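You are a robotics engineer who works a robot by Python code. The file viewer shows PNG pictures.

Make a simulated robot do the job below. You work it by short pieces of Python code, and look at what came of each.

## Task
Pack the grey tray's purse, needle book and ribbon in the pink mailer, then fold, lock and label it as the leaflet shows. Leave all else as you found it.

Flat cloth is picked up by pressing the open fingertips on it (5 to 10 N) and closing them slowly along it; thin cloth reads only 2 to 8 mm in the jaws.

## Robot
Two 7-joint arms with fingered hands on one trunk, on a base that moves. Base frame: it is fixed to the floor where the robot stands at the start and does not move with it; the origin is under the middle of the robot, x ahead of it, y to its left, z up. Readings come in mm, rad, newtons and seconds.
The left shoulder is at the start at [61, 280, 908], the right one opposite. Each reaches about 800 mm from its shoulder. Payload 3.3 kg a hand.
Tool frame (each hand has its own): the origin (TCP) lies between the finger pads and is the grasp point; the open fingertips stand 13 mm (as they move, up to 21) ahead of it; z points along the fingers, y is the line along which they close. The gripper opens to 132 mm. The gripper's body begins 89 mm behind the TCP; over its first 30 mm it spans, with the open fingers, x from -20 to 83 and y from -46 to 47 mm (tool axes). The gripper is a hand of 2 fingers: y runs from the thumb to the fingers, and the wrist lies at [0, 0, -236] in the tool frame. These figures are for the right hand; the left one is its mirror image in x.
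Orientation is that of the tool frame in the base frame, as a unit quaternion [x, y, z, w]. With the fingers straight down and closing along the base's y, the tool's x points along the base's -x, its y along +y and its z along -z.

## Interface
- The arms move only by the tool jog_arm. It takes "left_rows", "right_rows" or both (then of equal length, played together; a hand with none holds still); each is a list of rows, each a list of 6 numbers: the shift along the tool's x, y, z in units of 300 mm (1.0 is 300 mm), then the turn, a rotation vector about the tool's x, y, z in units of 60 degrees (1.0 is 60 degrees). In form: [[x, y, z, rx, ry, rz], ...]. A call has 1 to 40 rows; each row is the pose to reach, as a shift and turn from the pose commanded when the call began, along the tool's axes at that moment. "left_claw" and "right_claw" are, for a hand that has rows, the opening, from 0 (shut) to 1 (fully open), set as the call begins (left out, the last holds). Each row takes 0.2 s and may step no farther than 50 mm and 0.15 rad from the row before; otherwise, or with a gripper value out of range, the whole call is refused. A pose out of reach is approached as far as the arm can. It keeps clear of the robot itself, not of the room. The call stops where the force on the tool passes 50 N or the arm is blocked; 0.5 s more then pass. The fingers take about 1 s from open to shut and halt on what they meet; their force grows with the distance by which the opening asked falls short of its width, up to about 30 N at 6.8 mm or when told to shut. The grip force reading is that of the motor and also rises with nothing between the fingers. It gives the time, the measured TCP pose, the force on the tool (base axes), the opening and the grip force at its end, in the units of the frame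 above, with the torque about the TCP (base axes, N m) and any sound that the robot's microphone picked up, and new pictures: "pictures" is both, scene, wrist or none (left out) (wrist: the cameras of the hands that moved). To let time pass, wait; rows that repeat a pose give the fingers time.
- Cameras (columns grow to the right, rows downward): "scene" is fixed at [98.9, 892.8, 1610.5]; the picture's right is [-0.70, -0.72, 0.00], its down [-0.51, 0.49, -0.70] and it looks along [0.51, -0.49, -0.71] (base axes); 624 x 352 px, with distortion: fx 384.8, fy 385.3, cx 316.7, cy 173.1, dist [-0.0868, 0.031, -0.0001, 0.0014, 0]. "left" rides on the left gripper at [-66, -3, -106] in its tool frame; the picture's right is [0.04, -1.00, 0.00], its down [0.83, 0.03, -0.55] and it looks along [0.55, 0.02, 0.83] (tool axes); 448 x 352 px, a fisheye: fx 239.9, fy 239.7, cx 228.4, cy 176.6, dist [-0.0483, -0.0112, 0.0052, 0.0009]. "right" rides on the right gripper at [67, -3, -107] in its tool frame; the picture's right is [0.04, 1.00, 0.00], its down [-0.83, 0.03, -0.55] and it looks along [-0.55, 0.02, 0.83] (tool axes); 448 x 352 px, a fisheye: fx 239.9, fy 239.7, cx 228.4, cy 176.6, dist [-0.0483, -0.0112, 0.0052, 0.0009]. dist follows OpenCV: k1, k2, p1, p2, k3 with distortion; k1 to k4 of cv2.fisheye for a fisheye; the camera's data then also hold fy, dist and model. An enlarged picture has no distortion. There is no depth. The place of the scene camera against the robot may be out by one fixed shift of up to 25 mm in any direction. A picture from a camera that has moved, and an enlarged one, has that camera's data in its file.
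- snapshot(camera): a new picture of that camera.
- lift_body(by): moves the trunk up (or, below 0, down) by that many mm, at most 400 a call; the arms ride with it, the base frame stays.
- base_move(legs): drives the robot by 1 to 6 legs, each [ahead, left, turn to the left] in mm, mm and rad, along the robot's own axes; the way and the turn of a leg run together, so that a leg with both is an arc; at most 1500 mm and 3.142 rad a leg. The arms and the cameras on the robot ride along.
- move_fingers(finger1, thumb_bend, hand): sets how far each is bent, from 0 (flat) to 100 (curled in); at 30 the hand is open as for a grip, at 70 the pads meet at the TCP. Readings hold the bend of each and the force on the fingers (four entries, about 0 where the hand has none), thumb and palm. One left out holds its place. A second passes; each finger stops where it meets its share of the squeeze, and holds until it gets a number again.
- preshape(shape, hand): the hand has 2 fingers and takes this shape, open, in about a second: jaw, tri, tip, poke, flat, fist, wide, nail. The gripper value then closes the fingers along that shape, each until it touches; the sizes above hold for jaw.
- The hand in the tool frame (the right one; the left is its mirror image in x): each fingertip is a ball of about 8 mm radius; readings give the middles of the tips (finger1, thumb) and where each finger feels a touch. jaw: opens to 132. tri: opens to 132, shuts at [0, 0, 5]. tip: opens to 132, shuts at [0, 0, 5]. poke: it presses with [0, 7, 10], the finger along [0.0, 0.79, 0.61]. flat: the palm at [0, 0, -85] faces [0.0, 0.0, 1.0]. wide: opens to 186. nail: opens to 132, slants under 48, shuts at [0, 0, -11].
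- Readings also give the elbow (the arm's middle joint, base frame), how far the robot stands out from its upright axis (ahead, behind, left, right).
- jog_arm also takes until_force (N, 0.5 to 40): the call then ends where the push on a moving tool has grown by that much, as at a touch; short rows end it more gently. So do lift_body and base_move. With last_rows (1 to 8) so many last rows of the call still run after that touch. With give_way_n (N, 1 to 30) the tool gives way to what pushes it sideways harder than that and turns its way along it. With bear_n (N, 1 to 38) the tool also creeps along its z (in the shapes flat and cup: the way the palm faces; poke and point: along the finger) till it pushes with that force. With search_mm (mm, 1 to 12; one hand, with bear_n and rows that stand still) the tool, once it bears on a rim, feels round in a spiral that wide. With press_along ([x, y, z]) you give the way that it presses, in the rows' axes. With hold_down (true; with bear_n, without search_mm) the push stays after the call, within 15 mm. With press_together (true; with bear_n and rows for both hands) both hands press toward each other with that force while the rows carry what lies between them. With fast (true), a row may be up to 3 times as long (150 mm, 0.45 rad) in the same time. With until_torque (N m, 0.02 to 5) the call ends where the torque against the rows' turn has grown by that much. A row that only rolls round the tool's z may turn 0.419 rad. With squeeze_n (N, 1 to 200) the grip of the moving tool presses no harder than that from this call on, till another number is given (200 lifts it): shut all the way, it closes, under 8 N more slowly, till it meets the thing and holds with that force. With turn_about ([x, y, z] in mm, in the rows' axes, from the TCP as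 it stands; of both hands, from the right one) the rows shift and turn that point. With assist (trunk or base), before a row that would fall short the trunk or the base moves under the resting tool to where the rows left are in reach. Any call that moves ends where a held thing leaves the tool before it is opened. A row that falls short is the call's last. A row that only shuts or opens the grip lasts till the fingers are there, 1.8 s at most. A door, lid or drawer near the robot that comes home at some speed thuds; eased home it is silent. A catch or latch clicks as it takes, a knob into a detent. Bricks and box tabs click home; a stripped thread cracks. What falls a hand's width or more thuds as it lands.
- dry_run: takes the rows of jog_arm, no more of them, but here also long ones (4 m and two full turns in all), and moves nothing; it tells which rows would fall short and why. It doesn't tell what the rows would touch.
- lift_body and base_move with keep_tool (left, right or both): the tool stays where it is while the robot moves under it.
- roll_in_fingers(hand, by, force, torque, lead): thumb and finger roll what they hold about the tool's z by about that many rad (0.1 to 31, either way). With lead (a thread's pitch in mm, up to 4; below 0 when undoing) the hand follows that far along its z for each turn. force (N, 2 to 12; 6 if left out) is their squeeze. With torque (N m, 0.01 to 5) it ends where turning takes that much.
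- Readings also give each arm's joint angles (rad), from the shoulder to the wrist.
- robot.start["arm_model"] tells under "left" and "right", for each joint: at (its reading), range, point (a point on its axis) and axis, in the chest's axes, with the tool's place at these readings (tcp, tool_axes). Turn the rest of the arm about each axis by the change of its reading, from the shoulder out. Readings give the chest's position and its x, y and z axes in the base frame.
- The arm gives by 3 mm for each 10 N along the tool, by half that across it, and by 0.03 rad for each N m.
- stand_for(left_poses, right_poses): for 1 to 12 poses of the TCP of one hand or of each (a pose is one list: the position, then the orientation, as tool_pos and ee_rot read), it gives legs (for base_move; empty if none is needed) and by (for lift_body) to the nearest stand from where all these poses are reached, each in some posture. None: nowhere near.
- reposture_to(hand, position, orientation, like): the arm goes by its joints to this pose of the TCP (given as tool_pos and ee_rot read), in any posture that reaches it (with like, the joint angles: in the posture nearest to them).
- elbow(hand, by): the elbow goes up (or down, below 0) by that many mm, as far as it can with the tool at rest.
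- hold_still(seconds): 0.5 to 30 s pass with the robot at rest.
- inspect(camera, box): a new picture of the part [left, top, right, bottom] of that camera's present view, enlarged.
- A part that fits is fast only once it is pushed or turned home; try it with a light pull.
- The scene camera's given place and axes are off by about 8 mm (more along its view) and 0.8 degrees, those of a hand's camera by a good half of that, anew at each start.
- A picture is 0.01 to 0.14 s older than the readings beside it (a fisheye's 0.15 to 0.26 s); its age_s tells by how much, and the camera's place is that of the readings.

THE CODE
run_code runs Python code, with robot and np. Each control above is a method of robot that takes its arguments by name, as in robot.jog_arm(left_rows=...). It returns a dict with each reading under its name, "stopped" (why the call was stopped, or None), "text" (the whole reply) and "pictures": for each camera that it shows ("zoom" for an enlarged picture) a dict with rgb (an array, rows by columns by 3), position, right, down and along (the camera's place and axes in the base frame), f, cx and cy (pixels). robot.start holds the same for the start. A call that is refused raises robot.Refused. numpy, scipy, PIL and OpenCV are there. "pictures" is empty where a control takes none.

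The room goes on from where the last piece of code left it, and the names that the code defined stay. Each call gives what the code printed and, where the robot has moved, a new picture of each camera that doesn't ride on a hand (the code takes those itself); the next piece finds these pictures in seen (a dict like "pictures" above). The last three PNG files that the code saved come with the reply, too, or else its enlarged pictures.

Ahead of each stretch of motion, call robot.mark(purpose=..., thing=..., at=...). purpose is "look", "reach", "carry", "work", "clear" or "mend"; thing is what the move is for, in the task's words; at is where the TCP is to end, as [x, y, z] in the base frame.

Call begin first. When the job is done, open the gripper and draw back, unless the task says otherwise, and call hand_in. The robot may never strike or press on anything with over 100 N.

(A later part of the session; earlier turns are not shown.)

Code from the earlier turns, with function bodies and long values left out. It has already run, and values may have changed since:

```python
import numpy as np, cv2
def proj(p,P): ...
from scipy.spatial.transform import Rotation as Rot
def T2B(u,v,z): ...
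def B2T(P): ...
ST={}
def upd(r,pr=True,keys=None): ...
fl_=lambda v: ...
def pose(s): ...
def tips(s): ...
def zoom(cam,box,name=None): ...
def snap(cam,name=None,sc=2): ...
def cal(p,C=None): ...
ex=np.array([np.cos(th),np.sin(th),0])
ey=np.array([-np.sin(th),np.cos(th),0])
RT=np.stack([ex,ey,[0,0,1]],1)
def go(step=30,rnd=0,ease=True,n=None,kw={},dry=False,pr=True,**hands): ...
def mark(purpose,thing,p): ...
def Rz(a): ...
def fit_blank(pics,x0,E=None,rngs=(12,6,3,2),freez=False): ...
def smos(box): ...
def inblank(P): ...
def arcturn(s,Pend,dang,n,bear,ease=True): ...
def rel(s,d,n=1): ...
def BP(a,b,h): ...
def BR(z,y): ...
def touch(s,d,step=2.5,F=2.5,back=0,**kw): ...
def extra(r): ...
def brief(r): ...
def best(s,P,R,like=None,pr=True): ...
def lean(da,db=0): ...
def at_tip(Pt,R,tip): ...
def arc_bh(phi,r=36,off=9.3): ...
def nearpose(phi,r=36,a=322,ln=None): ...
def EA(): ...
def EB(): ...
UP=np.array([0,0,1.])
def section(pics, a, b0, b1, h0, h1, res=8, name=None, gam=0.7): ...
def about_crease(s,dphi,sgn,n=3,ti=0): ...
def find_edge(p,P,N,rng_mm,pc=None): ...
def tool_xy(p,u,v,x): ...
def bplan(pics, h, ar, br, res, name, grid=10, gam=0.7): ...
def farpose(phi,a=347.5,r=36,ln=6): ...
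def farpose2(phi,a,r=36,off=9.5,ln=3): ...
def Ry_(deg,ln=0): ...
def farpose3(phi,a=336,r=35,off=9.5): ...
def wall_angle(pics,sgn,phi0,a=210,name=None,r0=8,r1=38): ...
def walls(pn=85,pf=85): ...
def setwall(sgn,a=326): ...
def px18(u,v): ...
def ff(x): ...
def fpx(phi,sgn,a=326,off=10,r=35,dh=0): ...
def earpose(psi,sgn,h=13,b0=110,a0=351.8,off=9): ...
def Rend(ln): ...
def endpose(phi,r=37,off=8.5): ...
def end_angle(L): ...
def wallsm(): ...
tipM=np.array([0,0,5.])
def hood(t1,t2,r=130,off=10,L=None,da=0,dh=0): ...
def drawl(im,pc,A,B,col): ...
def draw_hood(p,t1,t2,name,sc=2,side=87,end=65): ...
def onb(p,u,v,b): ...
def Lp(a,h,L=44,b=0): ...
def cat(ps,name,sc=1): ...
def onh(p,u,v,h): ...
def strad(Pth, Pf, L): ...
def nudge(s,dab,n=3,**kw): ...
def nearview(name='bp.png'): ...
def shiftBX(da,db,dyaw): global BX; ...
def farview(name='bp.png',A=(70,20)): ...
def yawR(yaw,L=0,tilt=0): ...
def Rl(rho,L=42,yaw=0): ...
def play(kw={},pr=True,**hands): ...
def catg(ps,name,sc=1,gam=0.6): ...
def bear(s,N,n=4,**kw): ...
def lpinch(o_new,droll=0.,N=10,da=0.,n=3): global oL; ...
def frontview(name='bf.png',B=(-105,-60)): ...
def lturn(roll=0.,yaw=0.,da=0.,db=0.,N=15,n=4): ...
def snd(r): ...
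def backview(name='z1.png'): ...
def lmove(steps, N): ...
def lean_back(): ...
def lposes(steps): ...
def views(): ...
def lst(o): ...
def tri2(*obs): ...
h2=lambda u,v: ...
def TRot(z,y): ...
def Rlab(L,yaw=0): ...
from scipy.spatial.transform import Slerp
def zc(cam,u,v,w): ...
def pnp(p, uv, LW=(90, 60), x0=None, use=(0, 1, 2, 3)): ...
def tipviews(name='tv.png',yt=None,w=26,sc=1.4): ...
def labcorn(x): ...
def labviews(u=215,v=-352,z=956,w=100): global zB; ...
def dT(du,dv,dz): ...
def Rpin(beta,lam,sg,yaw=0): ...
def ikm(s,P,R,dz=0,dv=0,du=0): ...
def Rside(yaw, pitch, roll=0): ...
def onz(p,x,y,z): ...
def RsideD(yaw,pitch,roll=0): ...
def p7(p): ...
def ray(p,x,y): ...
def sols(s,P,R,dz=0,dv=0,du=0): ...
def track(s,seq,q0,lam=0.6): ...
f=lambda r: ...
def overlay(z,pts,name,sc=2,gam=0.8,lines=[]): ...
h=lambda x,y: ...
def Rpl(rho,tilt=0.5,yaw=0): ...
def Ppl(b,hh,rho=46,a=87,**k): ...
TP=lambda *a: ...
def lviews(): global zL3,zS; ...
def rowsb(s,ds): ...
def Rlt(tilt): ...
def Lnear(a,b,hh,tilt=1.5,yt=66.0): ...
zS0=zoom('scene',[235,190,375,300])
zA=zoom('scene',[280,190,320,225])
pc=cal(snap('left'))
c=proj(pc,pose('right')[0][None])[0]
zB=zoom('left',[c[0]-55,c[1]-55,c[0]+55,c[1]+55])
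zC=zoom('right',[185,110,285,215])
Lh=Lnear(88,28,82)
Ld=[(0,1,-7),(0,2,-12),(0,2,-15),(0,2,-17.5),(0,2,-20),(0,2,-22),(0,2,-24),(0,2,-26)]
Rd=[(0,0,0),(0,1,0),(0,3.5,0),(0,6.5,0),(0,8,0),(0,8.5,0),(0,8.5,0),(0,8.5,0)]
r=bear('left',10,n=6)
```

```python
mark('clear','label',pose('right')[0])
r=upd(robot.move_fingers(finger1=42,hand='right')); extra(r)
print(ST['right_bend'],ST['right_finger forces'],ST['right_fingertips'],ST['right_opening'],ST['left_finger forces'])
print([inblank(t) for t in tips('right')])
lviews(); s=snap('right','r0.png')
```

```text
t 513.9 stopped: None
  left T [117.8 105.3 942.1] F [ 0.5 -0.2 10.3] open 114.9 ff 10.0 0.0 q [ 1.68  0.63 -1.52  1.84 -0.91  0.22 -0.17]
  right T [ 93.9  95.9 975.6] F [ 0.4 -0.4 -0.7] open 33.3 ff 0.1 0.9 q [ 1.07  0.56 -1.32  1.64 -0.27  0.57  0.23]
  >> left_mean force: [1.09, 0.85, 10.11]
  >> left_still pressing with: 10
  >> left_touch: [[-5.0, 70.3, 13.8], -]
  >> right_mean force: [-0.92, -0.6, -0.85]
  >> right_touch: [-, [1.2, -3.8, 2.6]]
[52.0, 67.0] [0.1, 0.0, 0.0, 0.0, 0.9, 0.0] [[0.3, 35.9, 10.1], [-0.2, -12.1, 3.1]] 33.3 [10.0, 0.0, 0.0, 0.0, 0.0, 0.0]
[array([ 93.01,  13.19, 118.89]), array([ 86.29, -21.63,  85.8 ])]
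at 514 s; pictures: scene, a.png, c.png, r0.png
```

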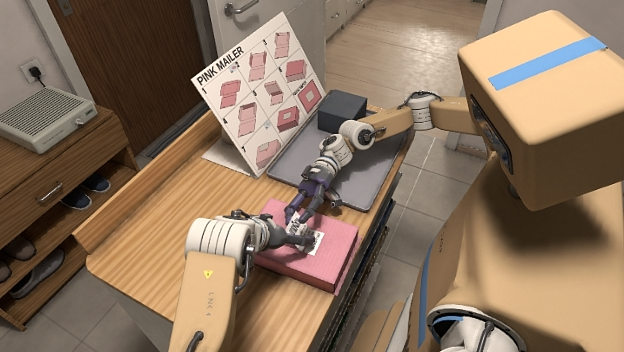

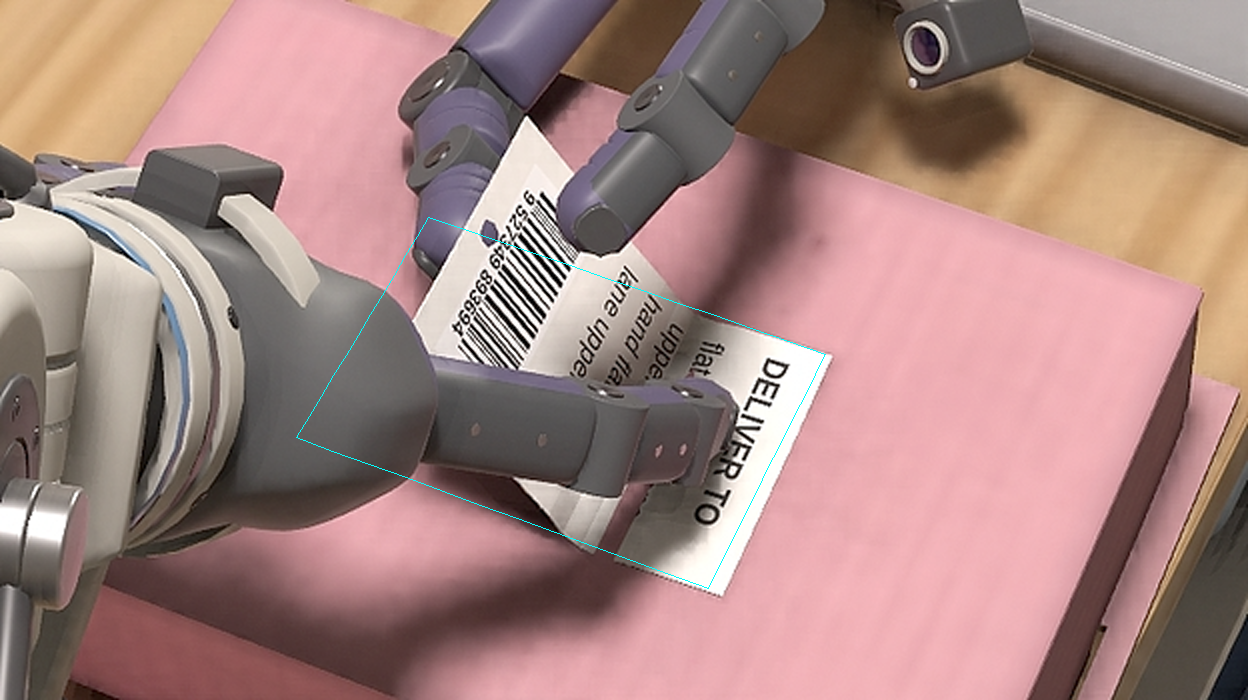

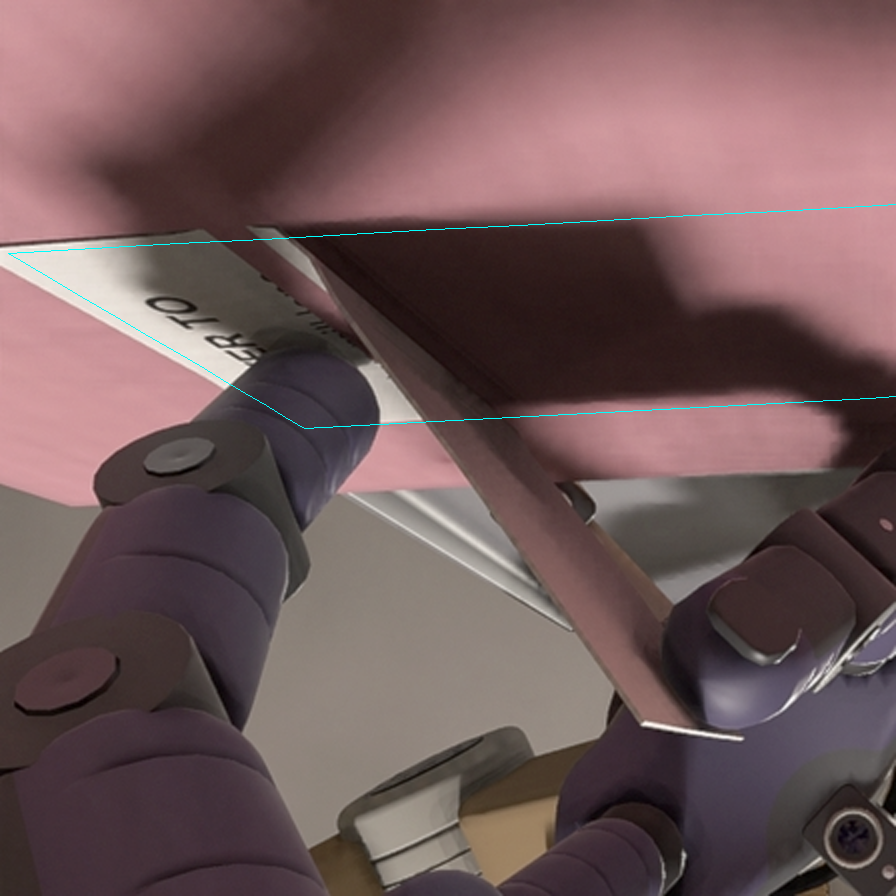

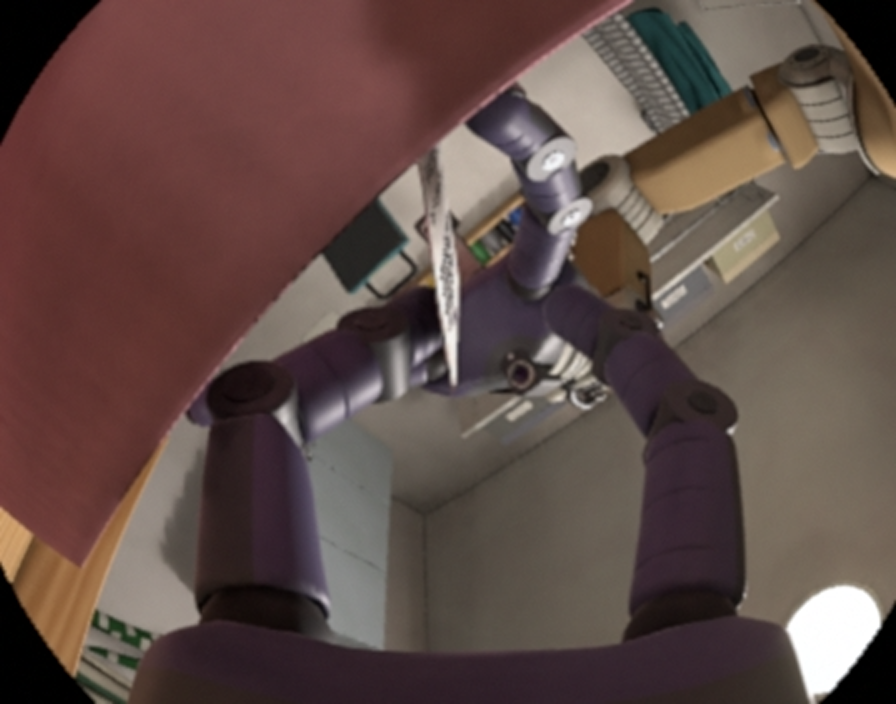

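```python
Rd=[(0,-1,1.1),(0,-2,2.3),(0,-2,2.3),(0,-2,2.3),(0,-2,2.3)]
mark('clear','label',pose('right')[0]-EB()*2+UP*2.3)
r=upd(robot.jog_arm(right_rows=rowsb('right',Rd))); extra(r)
print(ST['right_bend'],ST['right_finger forces'],ST['left_finger forces'])
print([inblank(t) for t in tips('right')])
lviews()
```

```text
t 515.0 stopped: None
  left T [117.5 105.2 942.1] F [ 0.8 -0.1  9.5] open 115.1 ff 9.9 0.0 q [ 1.68  0.63 -1.52  1.84 -0.91  0.22 -0.17]
  right T [ 94.1  96.6 977.2] F [-2.2 -0.7 -2.9] open 50.3 ff 0.0 0.5 q [ 1.07  0.56 -1.32  1.64 -0.27  0.57  0.23]
  >> left_mean force: [0.38, 0.88, 10.1]
  >> left_still pressing with: 10
  >> left_touch: [[-4.5, 71.3, 12.9], -]
  >> right_mean force: [-1.99, -1.01, -3.45]
  >> right_touch: [-, [0.2, -4.1, 2.4]]
[42.0, 67.0] [0.0, 0.0, 0.0, 0.1, 0.5, 0.0] [9.9, 0.0, 0.0, 0.1, 0.0, 0.1]
[array([ 90.92,  25.02, 132.82]), array([ 86.91, -21.9 ,  87.39])]
at 515 s; pictures: scene, a.png, c.png
```

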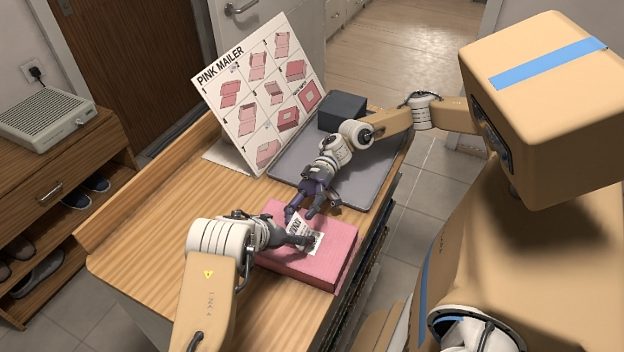

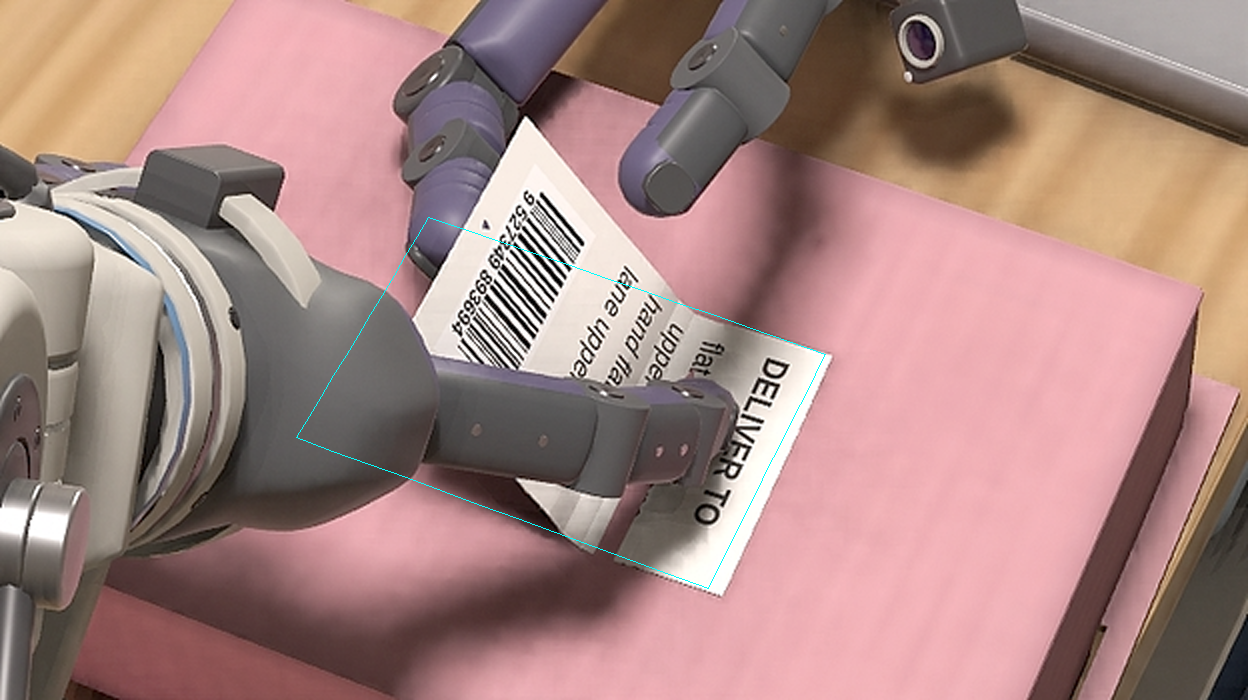

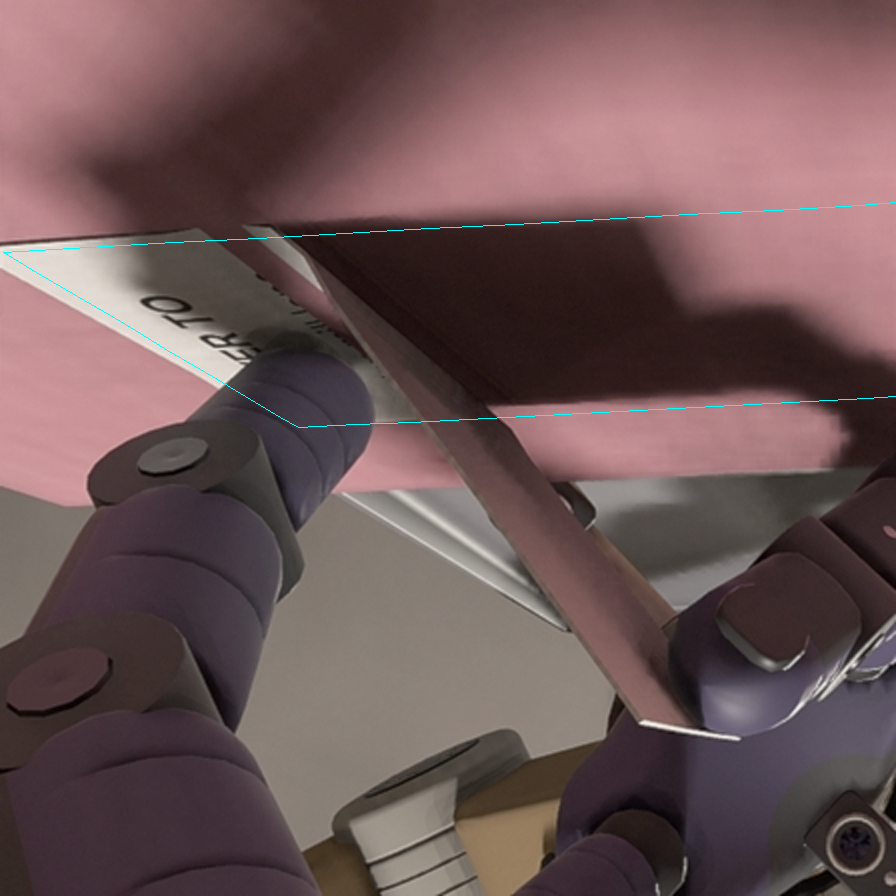

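```python
mark('work','label',pose('right')[0]+EB()*2-UP*2.3)
r=upd(robot.move_fingers(finger1=58,hand='right')); extra(r)
ancT=np.array([0.3,-4.1,2.5])
P,R=pose('right'); A0=P+R@ancT; print('anchor',inblank(A0))
def Rpit(theta,rho,R0=R,rho0=46):
    t=EB()*np.cos(np.radians(rho0))-UP*np.sin(np.radians(rho0))
    M=Rot.from_rotvec(t*np.radians(theta)).as_matrix()
    if theta!=0 and (M@R0[:,2])[2]>R0[2,2]: M=M.T
    N=Rot.from_rotvec(EA()*np.radians(rho-rho0)).as_matrix()
    if rho!=rho0 and np.sign((N@t)[2]-t[2])!=np.sign(rho0-rho): N=N.T
    return N@M@R0
A1=A0+EB()*1.6-UP*1.9
W=[at_tip(A0+(A1-A0)*min(1,(i+1)/2),Rpit(th_,46),ancT) for i,th_ in enumerate([1,4,8,12,15,16,16,16])]
r=play(right=W,kw=dict(squeeze_n=20))
print(ST['right_bend'],ST['right_finger forces'],ST['left_finger forces'],ST['right_torque'])
lviews()
```

```text
t 516.1 stopped: None
  left T [117.5 105.2 942. ] F [ 1.1 -0.2  9.7] open 115.1 ff 10.0 0.1 q [ 1.68  0.63 -1.52  1.84 -0.91  0.22 -0.17]
  right T [ 96.   95.5 978.3] F [ 0.3 -0.3 -0.1] open 27.0 ff 0.0 0.3 q [ 1.07  0.56 -1.32  1.64 -0.27  0.57  0.23]
  >> left_mean force: [0.38, 0.81, 9.83]
  >> left_still pressing with: 10
  >> left_touch: [[-5.8, 70.6, 13.6], -]
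  >> right_mean force: [-0.75, -0.39, -1.34]
  >> right_touch: [-, [0.8, -3.5, 3.3]]
anchor [ 85.07 -17.66  93.67]
t 517.8 stopped: None
  left T [117.5 105.  941.9] F [ 0.8 -0.3  9.9] open 114.1 ff 9.6 0.0 q [ 1.68  0.63 -1.52  1.84 -0.91  0.22 -0.17]
  right T [ 92.9  97.3 976.5] F [-0.5 -1.1  0. ] open 26.6 ff 0.0 0.5 q [ 1.11  0.64 -1.31  1.93 -0.33  0.1   0.33]
  >> left_mean force: [0.49, 0.41, 9.44]
  >> left_still pressing with: 10
  >> left_touch: [[-4.9, 71.4, 12.1], -]
  >> right_mean force: [0.38, -0.62, 0.0]
  >> right_touch: [-, [3.7, -4.6, 1.6]]
tips R [array([ 97.04,   7.78, 113.78]), array([ 84.28, -21.04,  86.43])] L [array([88.17, 29.43, 55.13]), array([  87.62, -102.85,   57.51])]
[57.0, 67.0] [0.0, 0.1, 0.0, 0.0, 0.5, 0.1] [9.6, 0.0, 0.0, 0.1, 0.0, 0.1] [0.0, -0.03, -0.02]
at 518 s; pictures: scene, a.png, c.png
```

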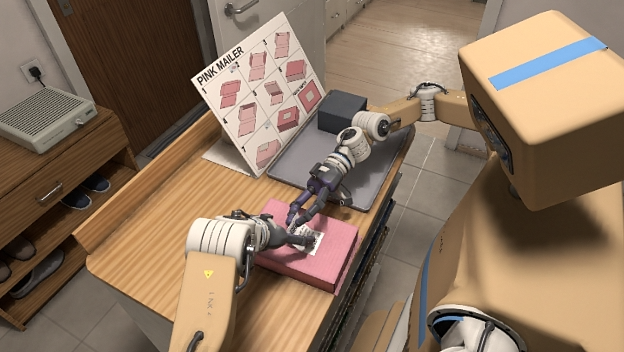

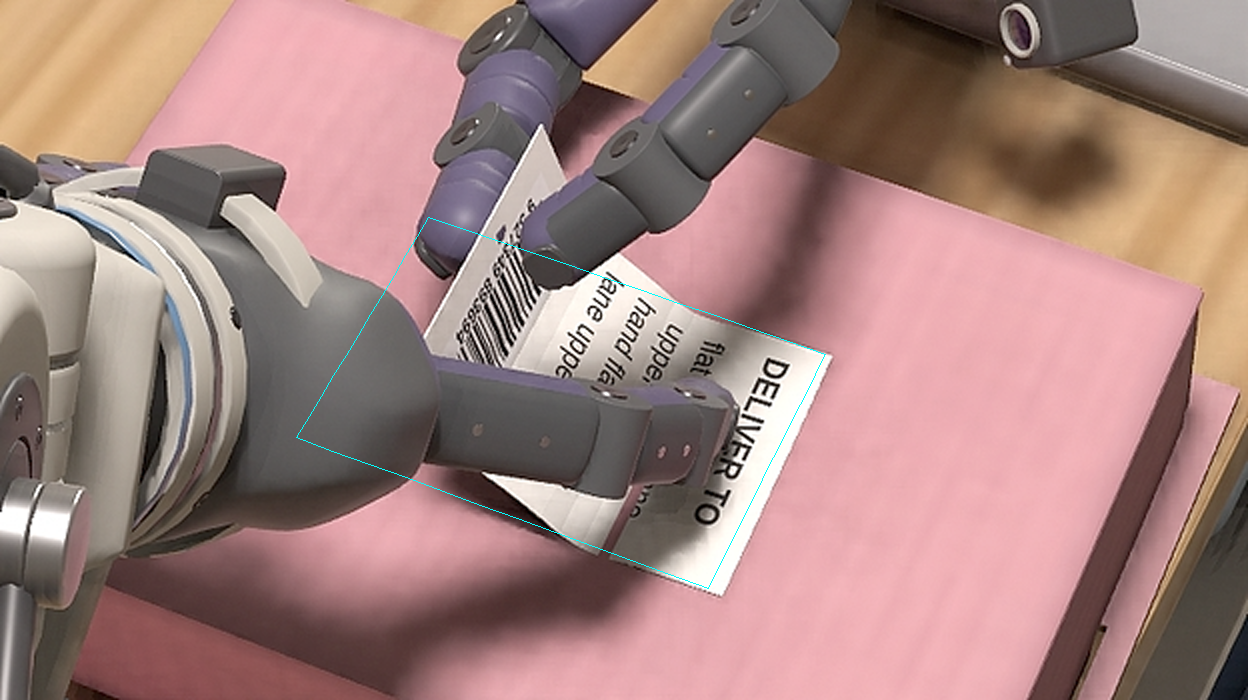

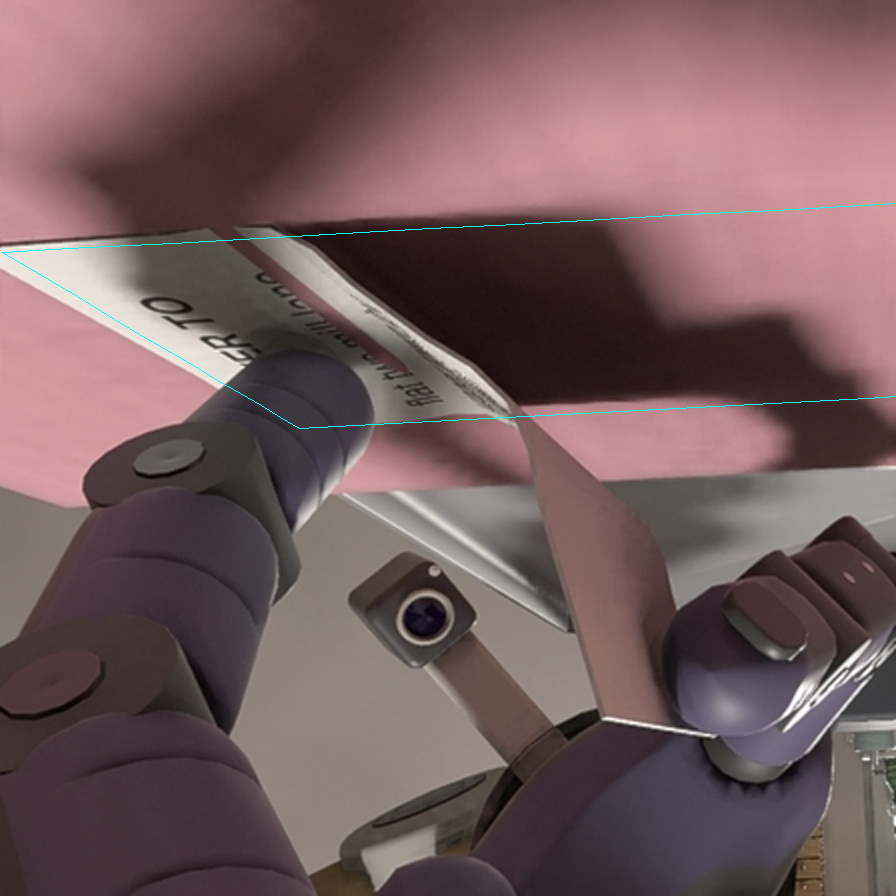

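```python
P,R1=pose('right'); cT=np.array(ST['right_fingertips'][1]); C0=P+R1@cT; print(inblank(C0),cT)
def Rroll(R,dr):
    N=Rot.from_rotvec(EA()*np.radians(dr)).as_matrix(); t=EB()*0.7-UP*0.7
    if dr!=0 and np.sign((N@t)[2]-t[2])!=-np.sign(dr): N=N.T
    return N@R
dirv=-EB()*np.cos(np.radians(42))+UP*np.sin(np.radians(42))
ss=np.r_[1,2,np.arange(2.5,11.1,0.5)]
W=[at_tip(C0+dirv*s_,Rroll(R1,18*min(1,max(0,(s_-1)/6))),cT) for s_ in ss]
print(len(W),'camera low',[round(B2T(W[-1][0]+W[-1][1]@np.array(c_))[2]) for c_ in ([92,-13,-125],[83,-13,-105])])
mark('clear','label',W[-1])
r=play(right=W,kw=dict(until_force=4))
print(ST['right_bend'],ST['right_finger forces'],ST['left_finger forces'],ST['right_torque'])
lviews()
```

```text
[ 84.28 -21.04  86.43] [ -0.2 -12.1   3.1]
20 camera low [904, 910]
t 522.0 stopped: None
  left T [117.4 105.3 942.1] F [ 1.   0.2 10.2] open 115.2 ff 10.2 0.1 q [ 1.68  0.63 -1.52  1.84 -0.91  0.22 -0.17]
  right T [ 99.5  96.3 979.6] F [0.3 0.5 0.4] open 26.2 ff 0.0 0.0 q [ 1.07  0.65 -1.32  1.93 -0.22  0.1  -0.01]
  >> left_still pressing with: 10
  >> left_touch: [[-4.8, 70.8, 13.1], -]
tips R [array([ 95.61,   6.07, 109.94]), array([ 83.2 , -28.32,  92.68])] L [array([88.16, 27.76, 55.9 ]), array([  87.71, -102.73,   57.58])]
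[57.0, 67.0] [0.0, 0.0, 0.0, 0.1, 0.0, 0.1] [10.2, 0.0, 0.0, 0.0, 0.1, 0.0] [-0.04, 0.03, 0.0]
at 522 s; pictures: scene, a.png, c.png
```

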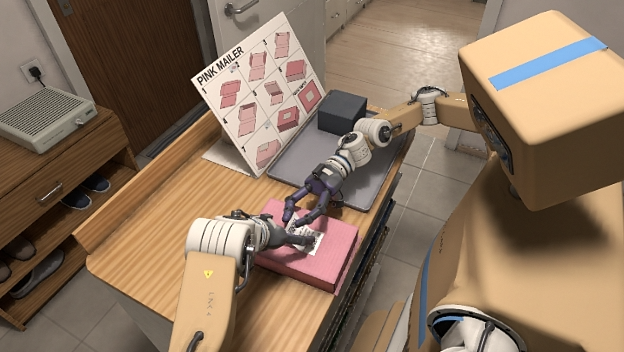

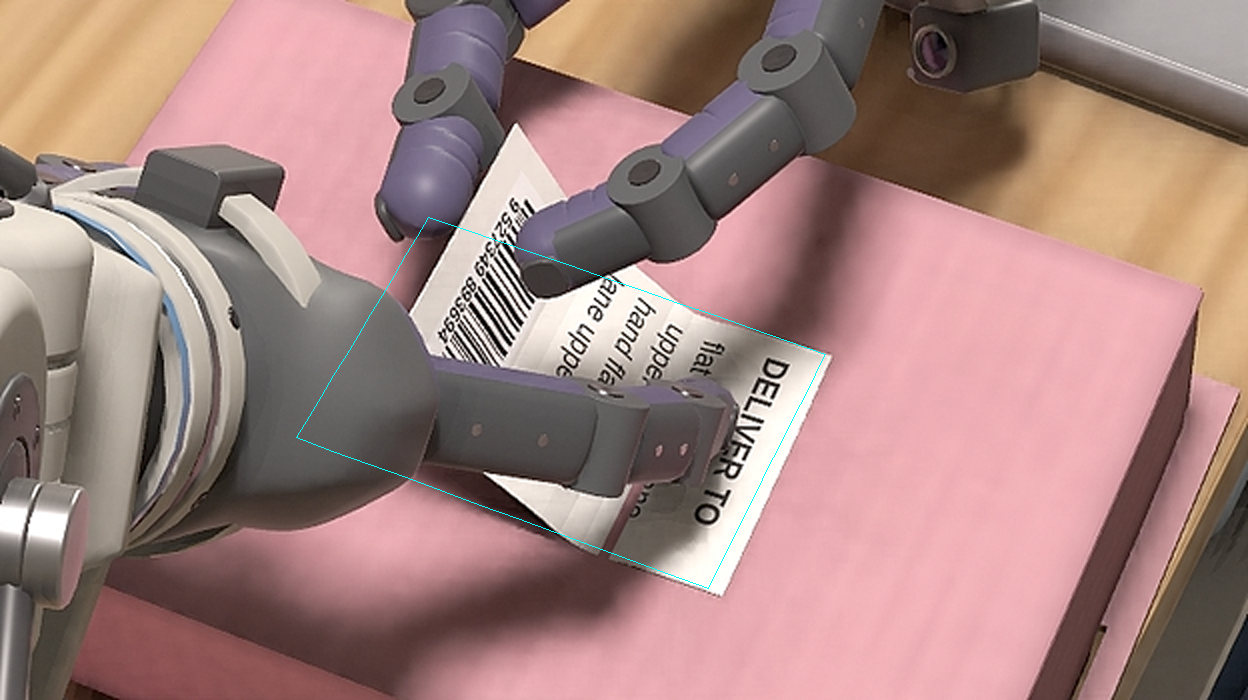

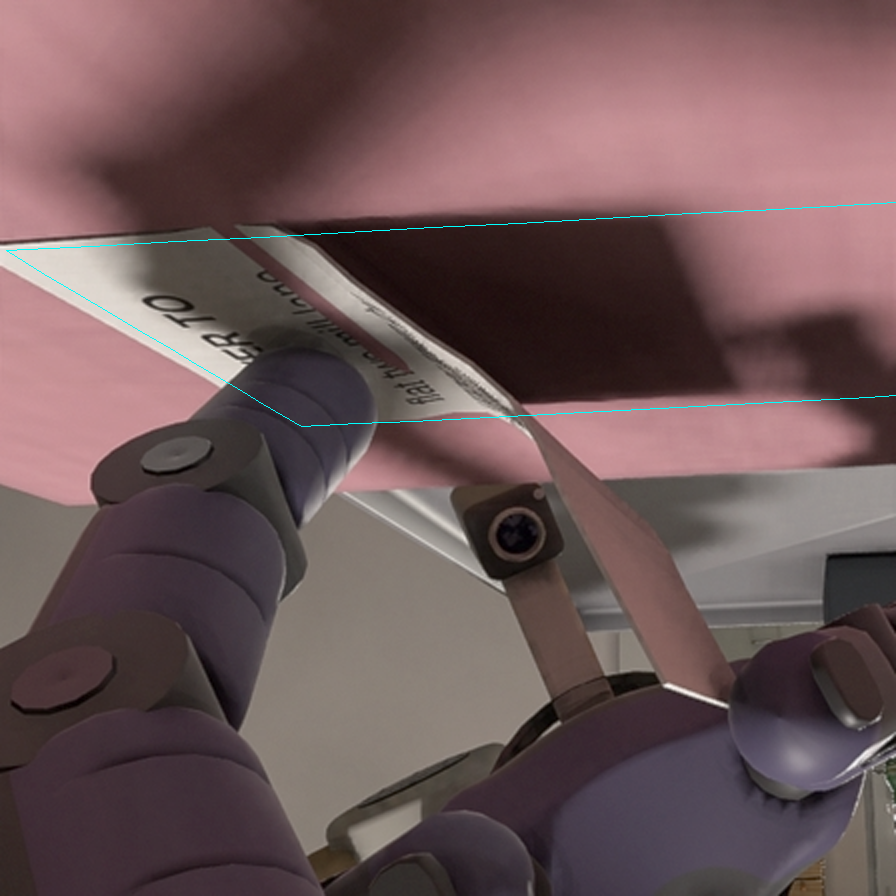

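```python
Rd=[(0,-3,2),(-2,-9,7),(-6,-16,14),(-10,-20,18)]
mark('clear','label',pose('right')[0]-EB()*20+UP*18-EA()*10)
r=upd(robot.jog_arm(right_rows=rowsb('right',Rd),until_force=3)); extra(r)
print(ST['right_finger forces'],ST['left_finger forces'],[inblank(t) for t in tips('right')])
lviews()
```

```text
t 523.7 stopped: None
  left T [117.5 105.2 942.1] F [0.1 0.7 9.5] open 115.4 ff 9.9 0.0 q [ 1.68  0.63 -1.52  1.84 -0.91  0.22 -0.17]
  right T [119.8  87.4 999. ] F [-1.1  0.2 -0.3] open 26.2 ff 0.1 0.1 q [ 1.13  0.65 -1.29  1.88 -0.26  0.16  0.04]
  >> left_still pressing with: 10
  >> left_touch: [[-4.5, 70.7, 13.1], -]
[0.1, 0.0, 0.1, 0.1, 0.1, 0.1] [9.9, 0.0, 0.0, 0.0, 0.0, 0.0] [array([ 85.51, -13.67, 129.4 ]), array([ 73.11, -48.04, 112.07])]
at 524 s; pictures: scene, a.png, c.png
```

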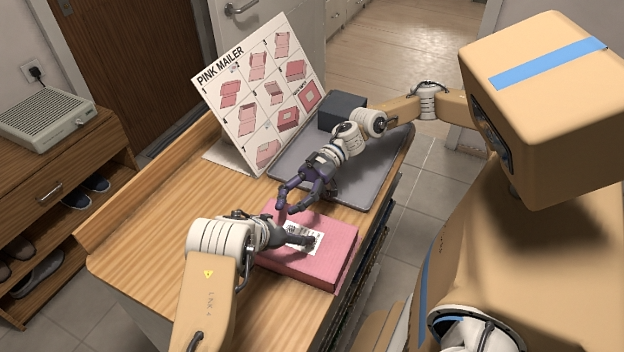

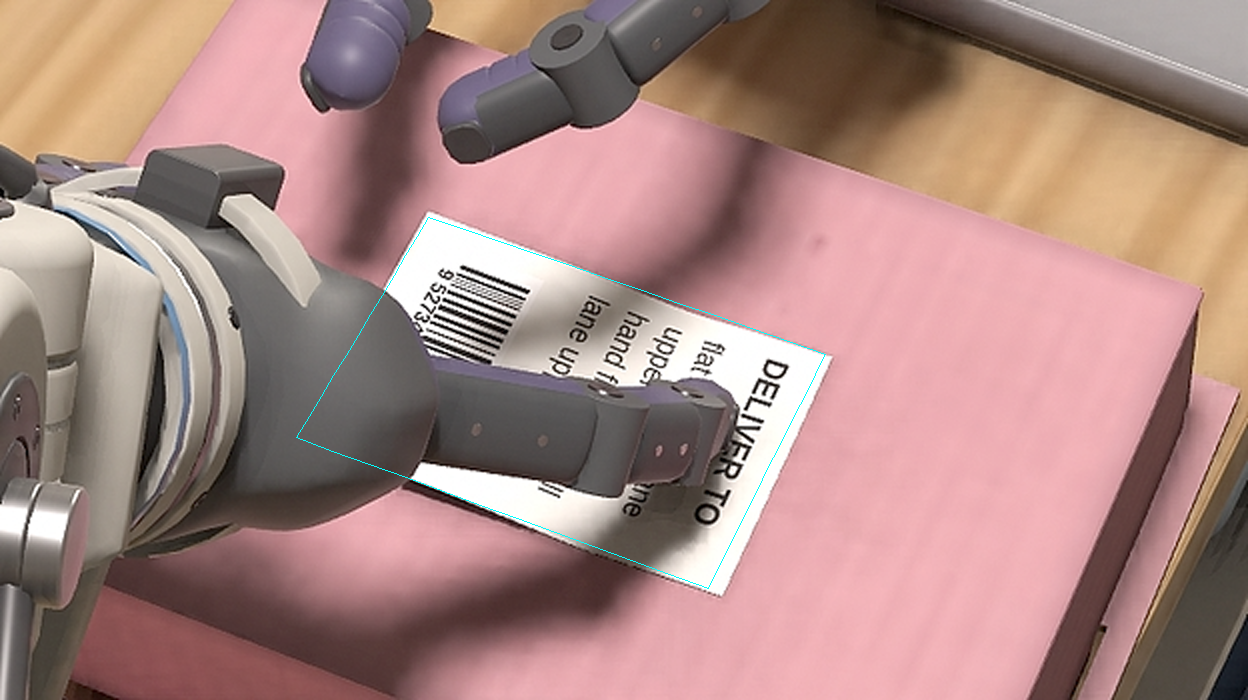

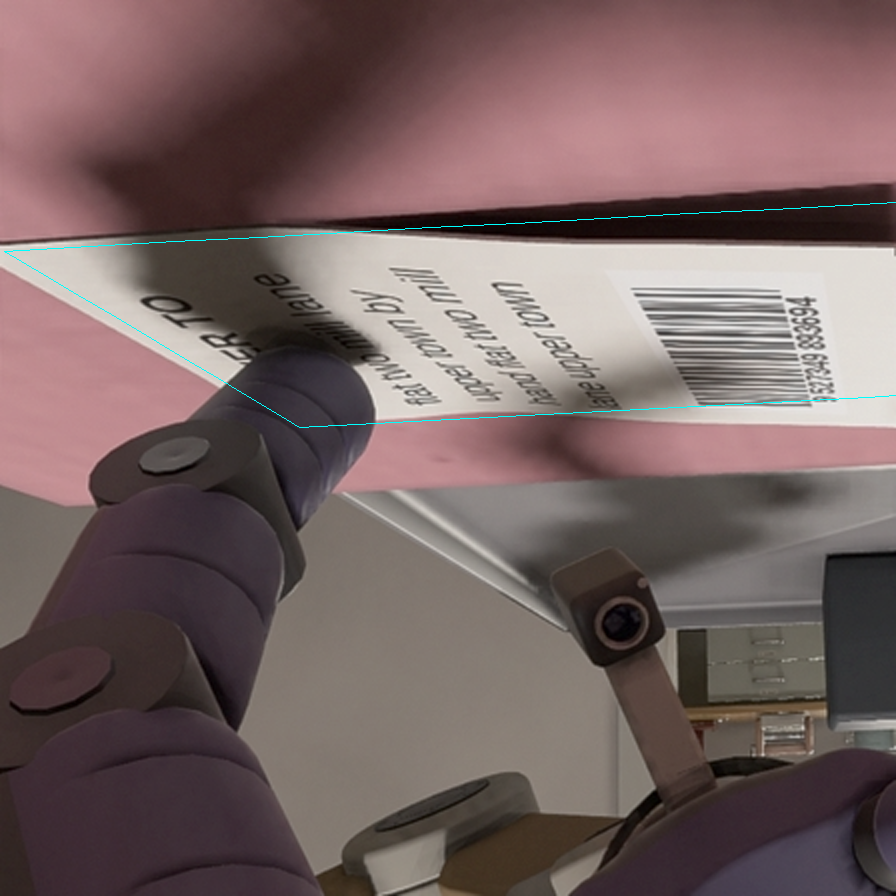

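```python
def Rw(L=45):
    z=EA()*np.sin(np.radians(L))-UP*np.cos(np.radians(L)); y=EB(); return np.stack([np.cross(y,z),y,z],1)
print(RT.T@Rw()[:,0], np.degrees(Rot.from_matrix(pose('right')[1].T@Rw()).magnitude()))
w0=at_tip(BP(85,-2,66),Rw(48),tipM)
for a_,b_ in ((85,-2),(105,-33),(65,-33),(65,0)): best('right',*at_tip(BP(a_,b_,55),Rw(48),tipM))
go(right=[at_tip(BP(82,-14,92),Slerp([0,1],Rot.from_matrix([pose('right')[1],Rw(48)]))(0.65).as_matrix(),tipM),w0],step=20,rnd=10,dry=True)
```

```text
[ 0.04 -0.71 -0.71] 51.87371844490004
Traceback (most recent call last):
  File "code220", line 5, in <module>
    for a_,b_ in ((85,-2),(105,-33),(65,-33),(65,0)): best('right',*at_tip(BP(a_,b_,55),Rw(48),tipM))
                                                      ~~~~^^^^^^^^^^^^^^^^^^^^^^^^^^^^^^^^^^^^^^^^^^^
  File "code38", line 15, in best
    if pr: print(s,B2T(P).round(0),q[k][i],round(marg(q[k][i]),2),'elbow',B2T(c+A@E[k][i]).round(0))
                   ~~~^^^
  File "code8", line 5, in B2T
    d=np.array(P,float)-np.array([a_[0],a_[1],0]); return np.array([d@ex,d@ey,d[2]])
                                  ~~^^^
TypeError: 'int' object is not subscriptable
at 524 s; pictures: none, as the robot has not moved
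```

```python
a_=567.96*np.array(ex)+272.6*np.array(ey)
print(a_,B2T(np.zeros(3)),B2T(pose('right')[0]).round(1),T2B(119.8,87.4,999),pose('right')[0])
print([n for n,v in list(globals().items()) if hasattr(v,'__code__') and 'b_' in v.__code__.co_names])
for aa,bb in ((85,-2),(105,-33),(65,-33),(65,0)): best('right',*at_tip(BP(aa,bb,55),Rw(48),tipM))
wmid=at_tip(BP(82,-14,92),Slerp([0,1],Rot.from_matrix([pose('right')[1],Rw(48)]))(0.65).as_matrix(),tipM)
go(right=[wmid,w0],step=20,rnd=10,dry=True)
```

```text
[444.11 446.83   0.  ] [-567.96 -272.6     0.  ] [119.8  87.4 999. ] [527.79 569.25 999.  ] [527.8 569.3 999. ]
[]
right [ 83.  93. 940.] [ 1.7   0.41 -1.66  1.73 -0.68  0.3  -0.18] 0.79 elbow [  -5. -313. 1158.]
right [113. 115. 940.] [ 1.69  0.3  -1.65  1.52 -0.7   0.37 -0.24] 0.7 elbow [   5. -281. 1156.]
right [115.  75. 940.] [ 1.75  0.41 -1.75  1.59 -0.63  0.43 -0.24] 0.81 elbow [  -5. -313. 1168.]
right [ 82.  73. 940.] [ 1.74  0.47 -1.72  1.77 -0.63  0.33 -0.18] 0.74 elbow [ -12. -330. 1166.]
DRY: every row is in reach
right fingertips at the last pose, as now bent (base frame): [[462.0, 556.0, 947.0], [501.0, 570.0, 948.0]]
at 524 s; pictures: scene
```

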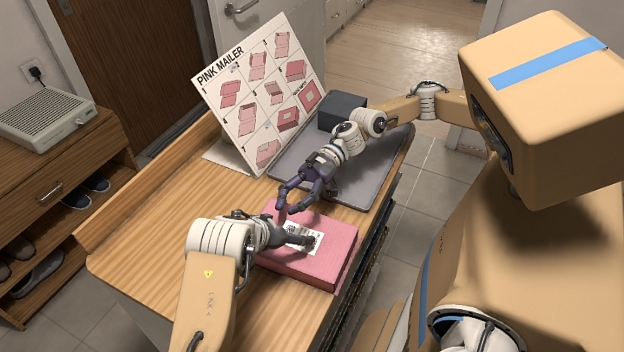

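```python
mark('reach','label',w0)
r=go(right=[wmid,w0],step=20,rnd=10,kw=dict(right_claw=1/186,squeeze_n=20,until_force=4))
print([inblank(t) for t in tips('right')])
mark('work','label',pose('right')[0]-UP*11)
r=touch('right',(0,0,-15),step=2.5,F=4)
print([inblank(t) for t in tips('right')],ST['right_finger forces'],ST.get('right_touch'))
lviews()
```

```text
t 527.0 stopped: None
  left T [117.3 105.2 942. ] F [0.2 0.  9.9] open 114.6 ff 9.9 0.0 q [ 1.68  0.63 -1.51  1.84 -0.92  0.22 -0.17]
  right T [ 83.7  93.5 952.1] F [ 0.4 -0.   0.6] open 0.2 ff 0.1 0.0 q [ 1.67  0.41 -1.54  1.75 -0.79  0.27 -0.17]
  >> left_still pressing with: 10
  >> left_touch: [[-5.5, 71.3, 13.7], -]
[array([85.05,  5.06, 67.12]), array([84.28, -5.44, 68.58])]
t 528.6 stopped: stopped in row 5 (right hand): the force on the tool changed by as much as was asked; the commanded pose now lies on the row's line, as far along as the tool got
  left T [117.7 105.6 942.3] F [ 0.1  1.4 10.2] open 116.7 ff 10.5 0.0 q [ 1.68  0.63 -1.51  1.84 -0.92  0.22 -0.17]
  right T [ 84.6  95.7 942.4] F [0.7 0.9 1.3] open 0.2 ff 0.0 0.1 q [ 1.65  0.41 -1.55  1.75 -0.78  0.25 -0.19]
  >> left_still pressing with: 10
  >> left_touch: [[-4.4, 71.2, 12.9], -]
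[array([87.21,  4.03, 57.43]), array([86.45, -6.46, 58.87])] [0.0, 0.0, 0.0, 0.1, 0.1, 0.0] [None, [3.7, -4.6, 1.6]]
at 529 s; pictures: scene, a.png, c.png
```

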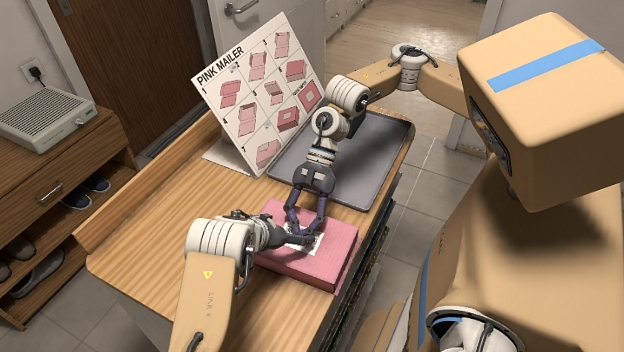

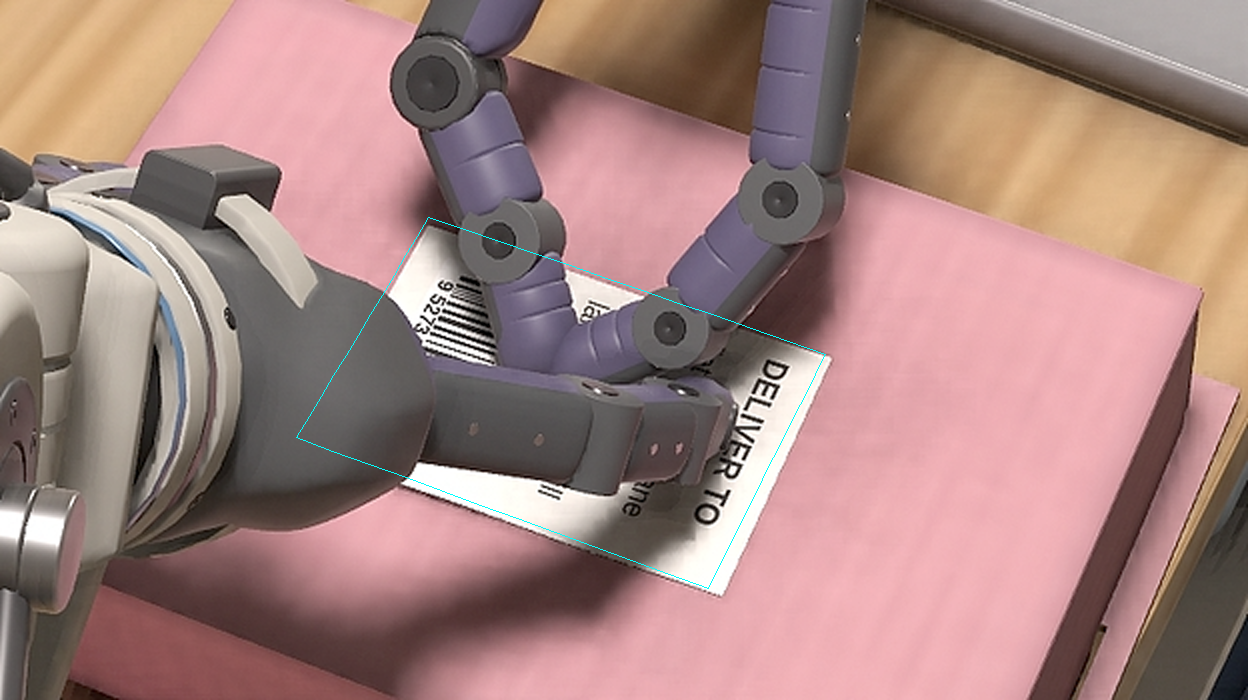

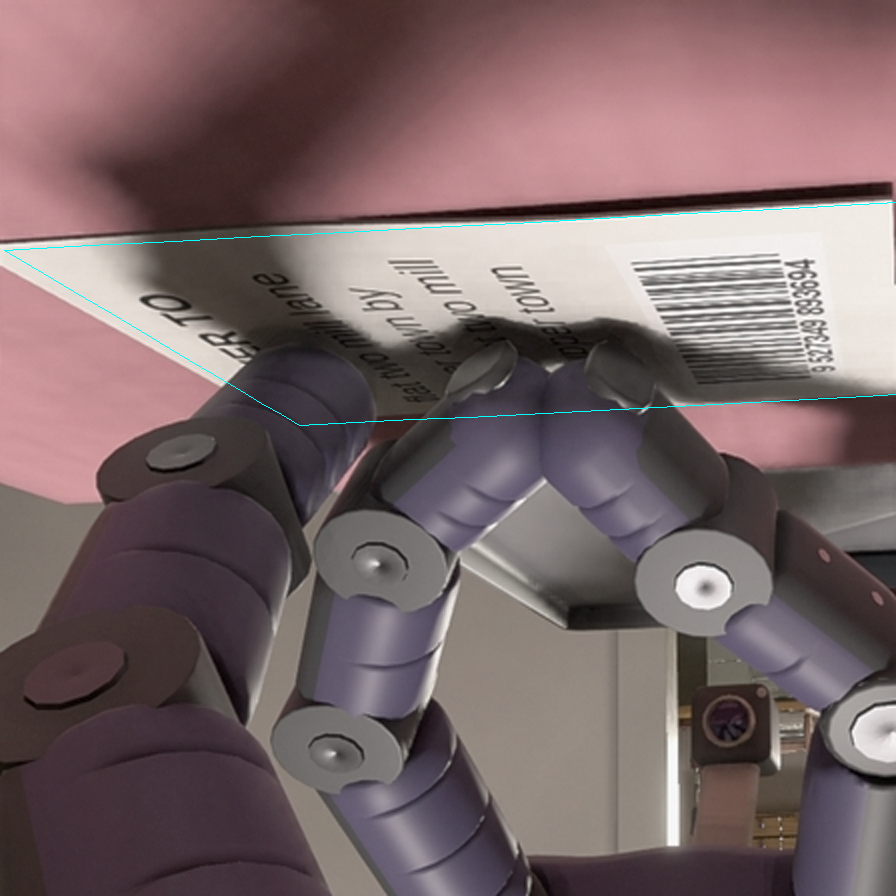

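```python
def wipe(s,pts,N=8,step=5.5,dwell=(3,3),**kw):
    pts=np.array([(0,0)]+pts,float); L=np.r_[0,np.cumsum(np.linalg.norm(np.diff(pts,axis=0),axis=1))]
    n=int(np.ceil(L[-1]/step)); ss=np.r_[np.zeros(dwell[0]),np.linspace(0,L[-1],n+1)[1:],np.full(dwell[1],L[-1])]
    ds=[(np.interp(x,L,pts[:,0]),np.interp(x,L,pts[:,1]),0) for x in ss]
    P,R=pose(s); mark('work','label',P+EA()*pts[-1,0]+EB()*pts[-1,1])
    r=upd(robot.jog_arm(**{s+'_rows':rowsb(s,ds)},bear_n=N,press_along=fl_(R.T@[0,0,-1]),**kw)); extra(r)
    print('tips R',[inblank(t) for t in tips('right')],'L',[inblank(t) for t in tips('left')],r.get('heard')); return r
r=wipe('right',[(0,-27)],N=8,step=4,dwell=(4,3),hold_down=True)
print(ST['right_finger forces'],ST['left_finger forces'])
lviews()
```

```text
t 531.9 stopped: None
  left T [117.5 105.5 942.3] F [ 0.1  0.8 10.5] open 115.9 ff 10.5 0.1 q [ 1.68  0.63 -1.51  1.84 -0.92  0.22 -0.17]
  right T [109.4  97.4 941.1] F [-2.8 -0.4  9.7] open 0.2 ff 0.0 0.0 q [ 1.65  0.37 -1.57  1.6  -0.78  0.33 -0.27]
  >> left_mean force: [0.1, 0.17, 9.59]
  >> left_still pressing with: 10
  >> left_touch: [[-5.5, 71.8, 12.6], -]
  >> right_mean force: [-2.84, -1.23, 7.81]
  >> right_still pressing with: 8
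tips R [array([ 87.37, -20.89,  56.15]), array([ 86.67, -31.39,  57.6 ])] L [array([86.35, 28.22, 54.17]), array([  88.14, -102.92,   57.98])] None
[0.0, 0.0, 0.0, 0.0, 0.0, 0.0] [10.5, 0.0, 0.1, 0.1, 0.1, 0.1]
at 532 s; pictures: scene, a.png, c.png
```

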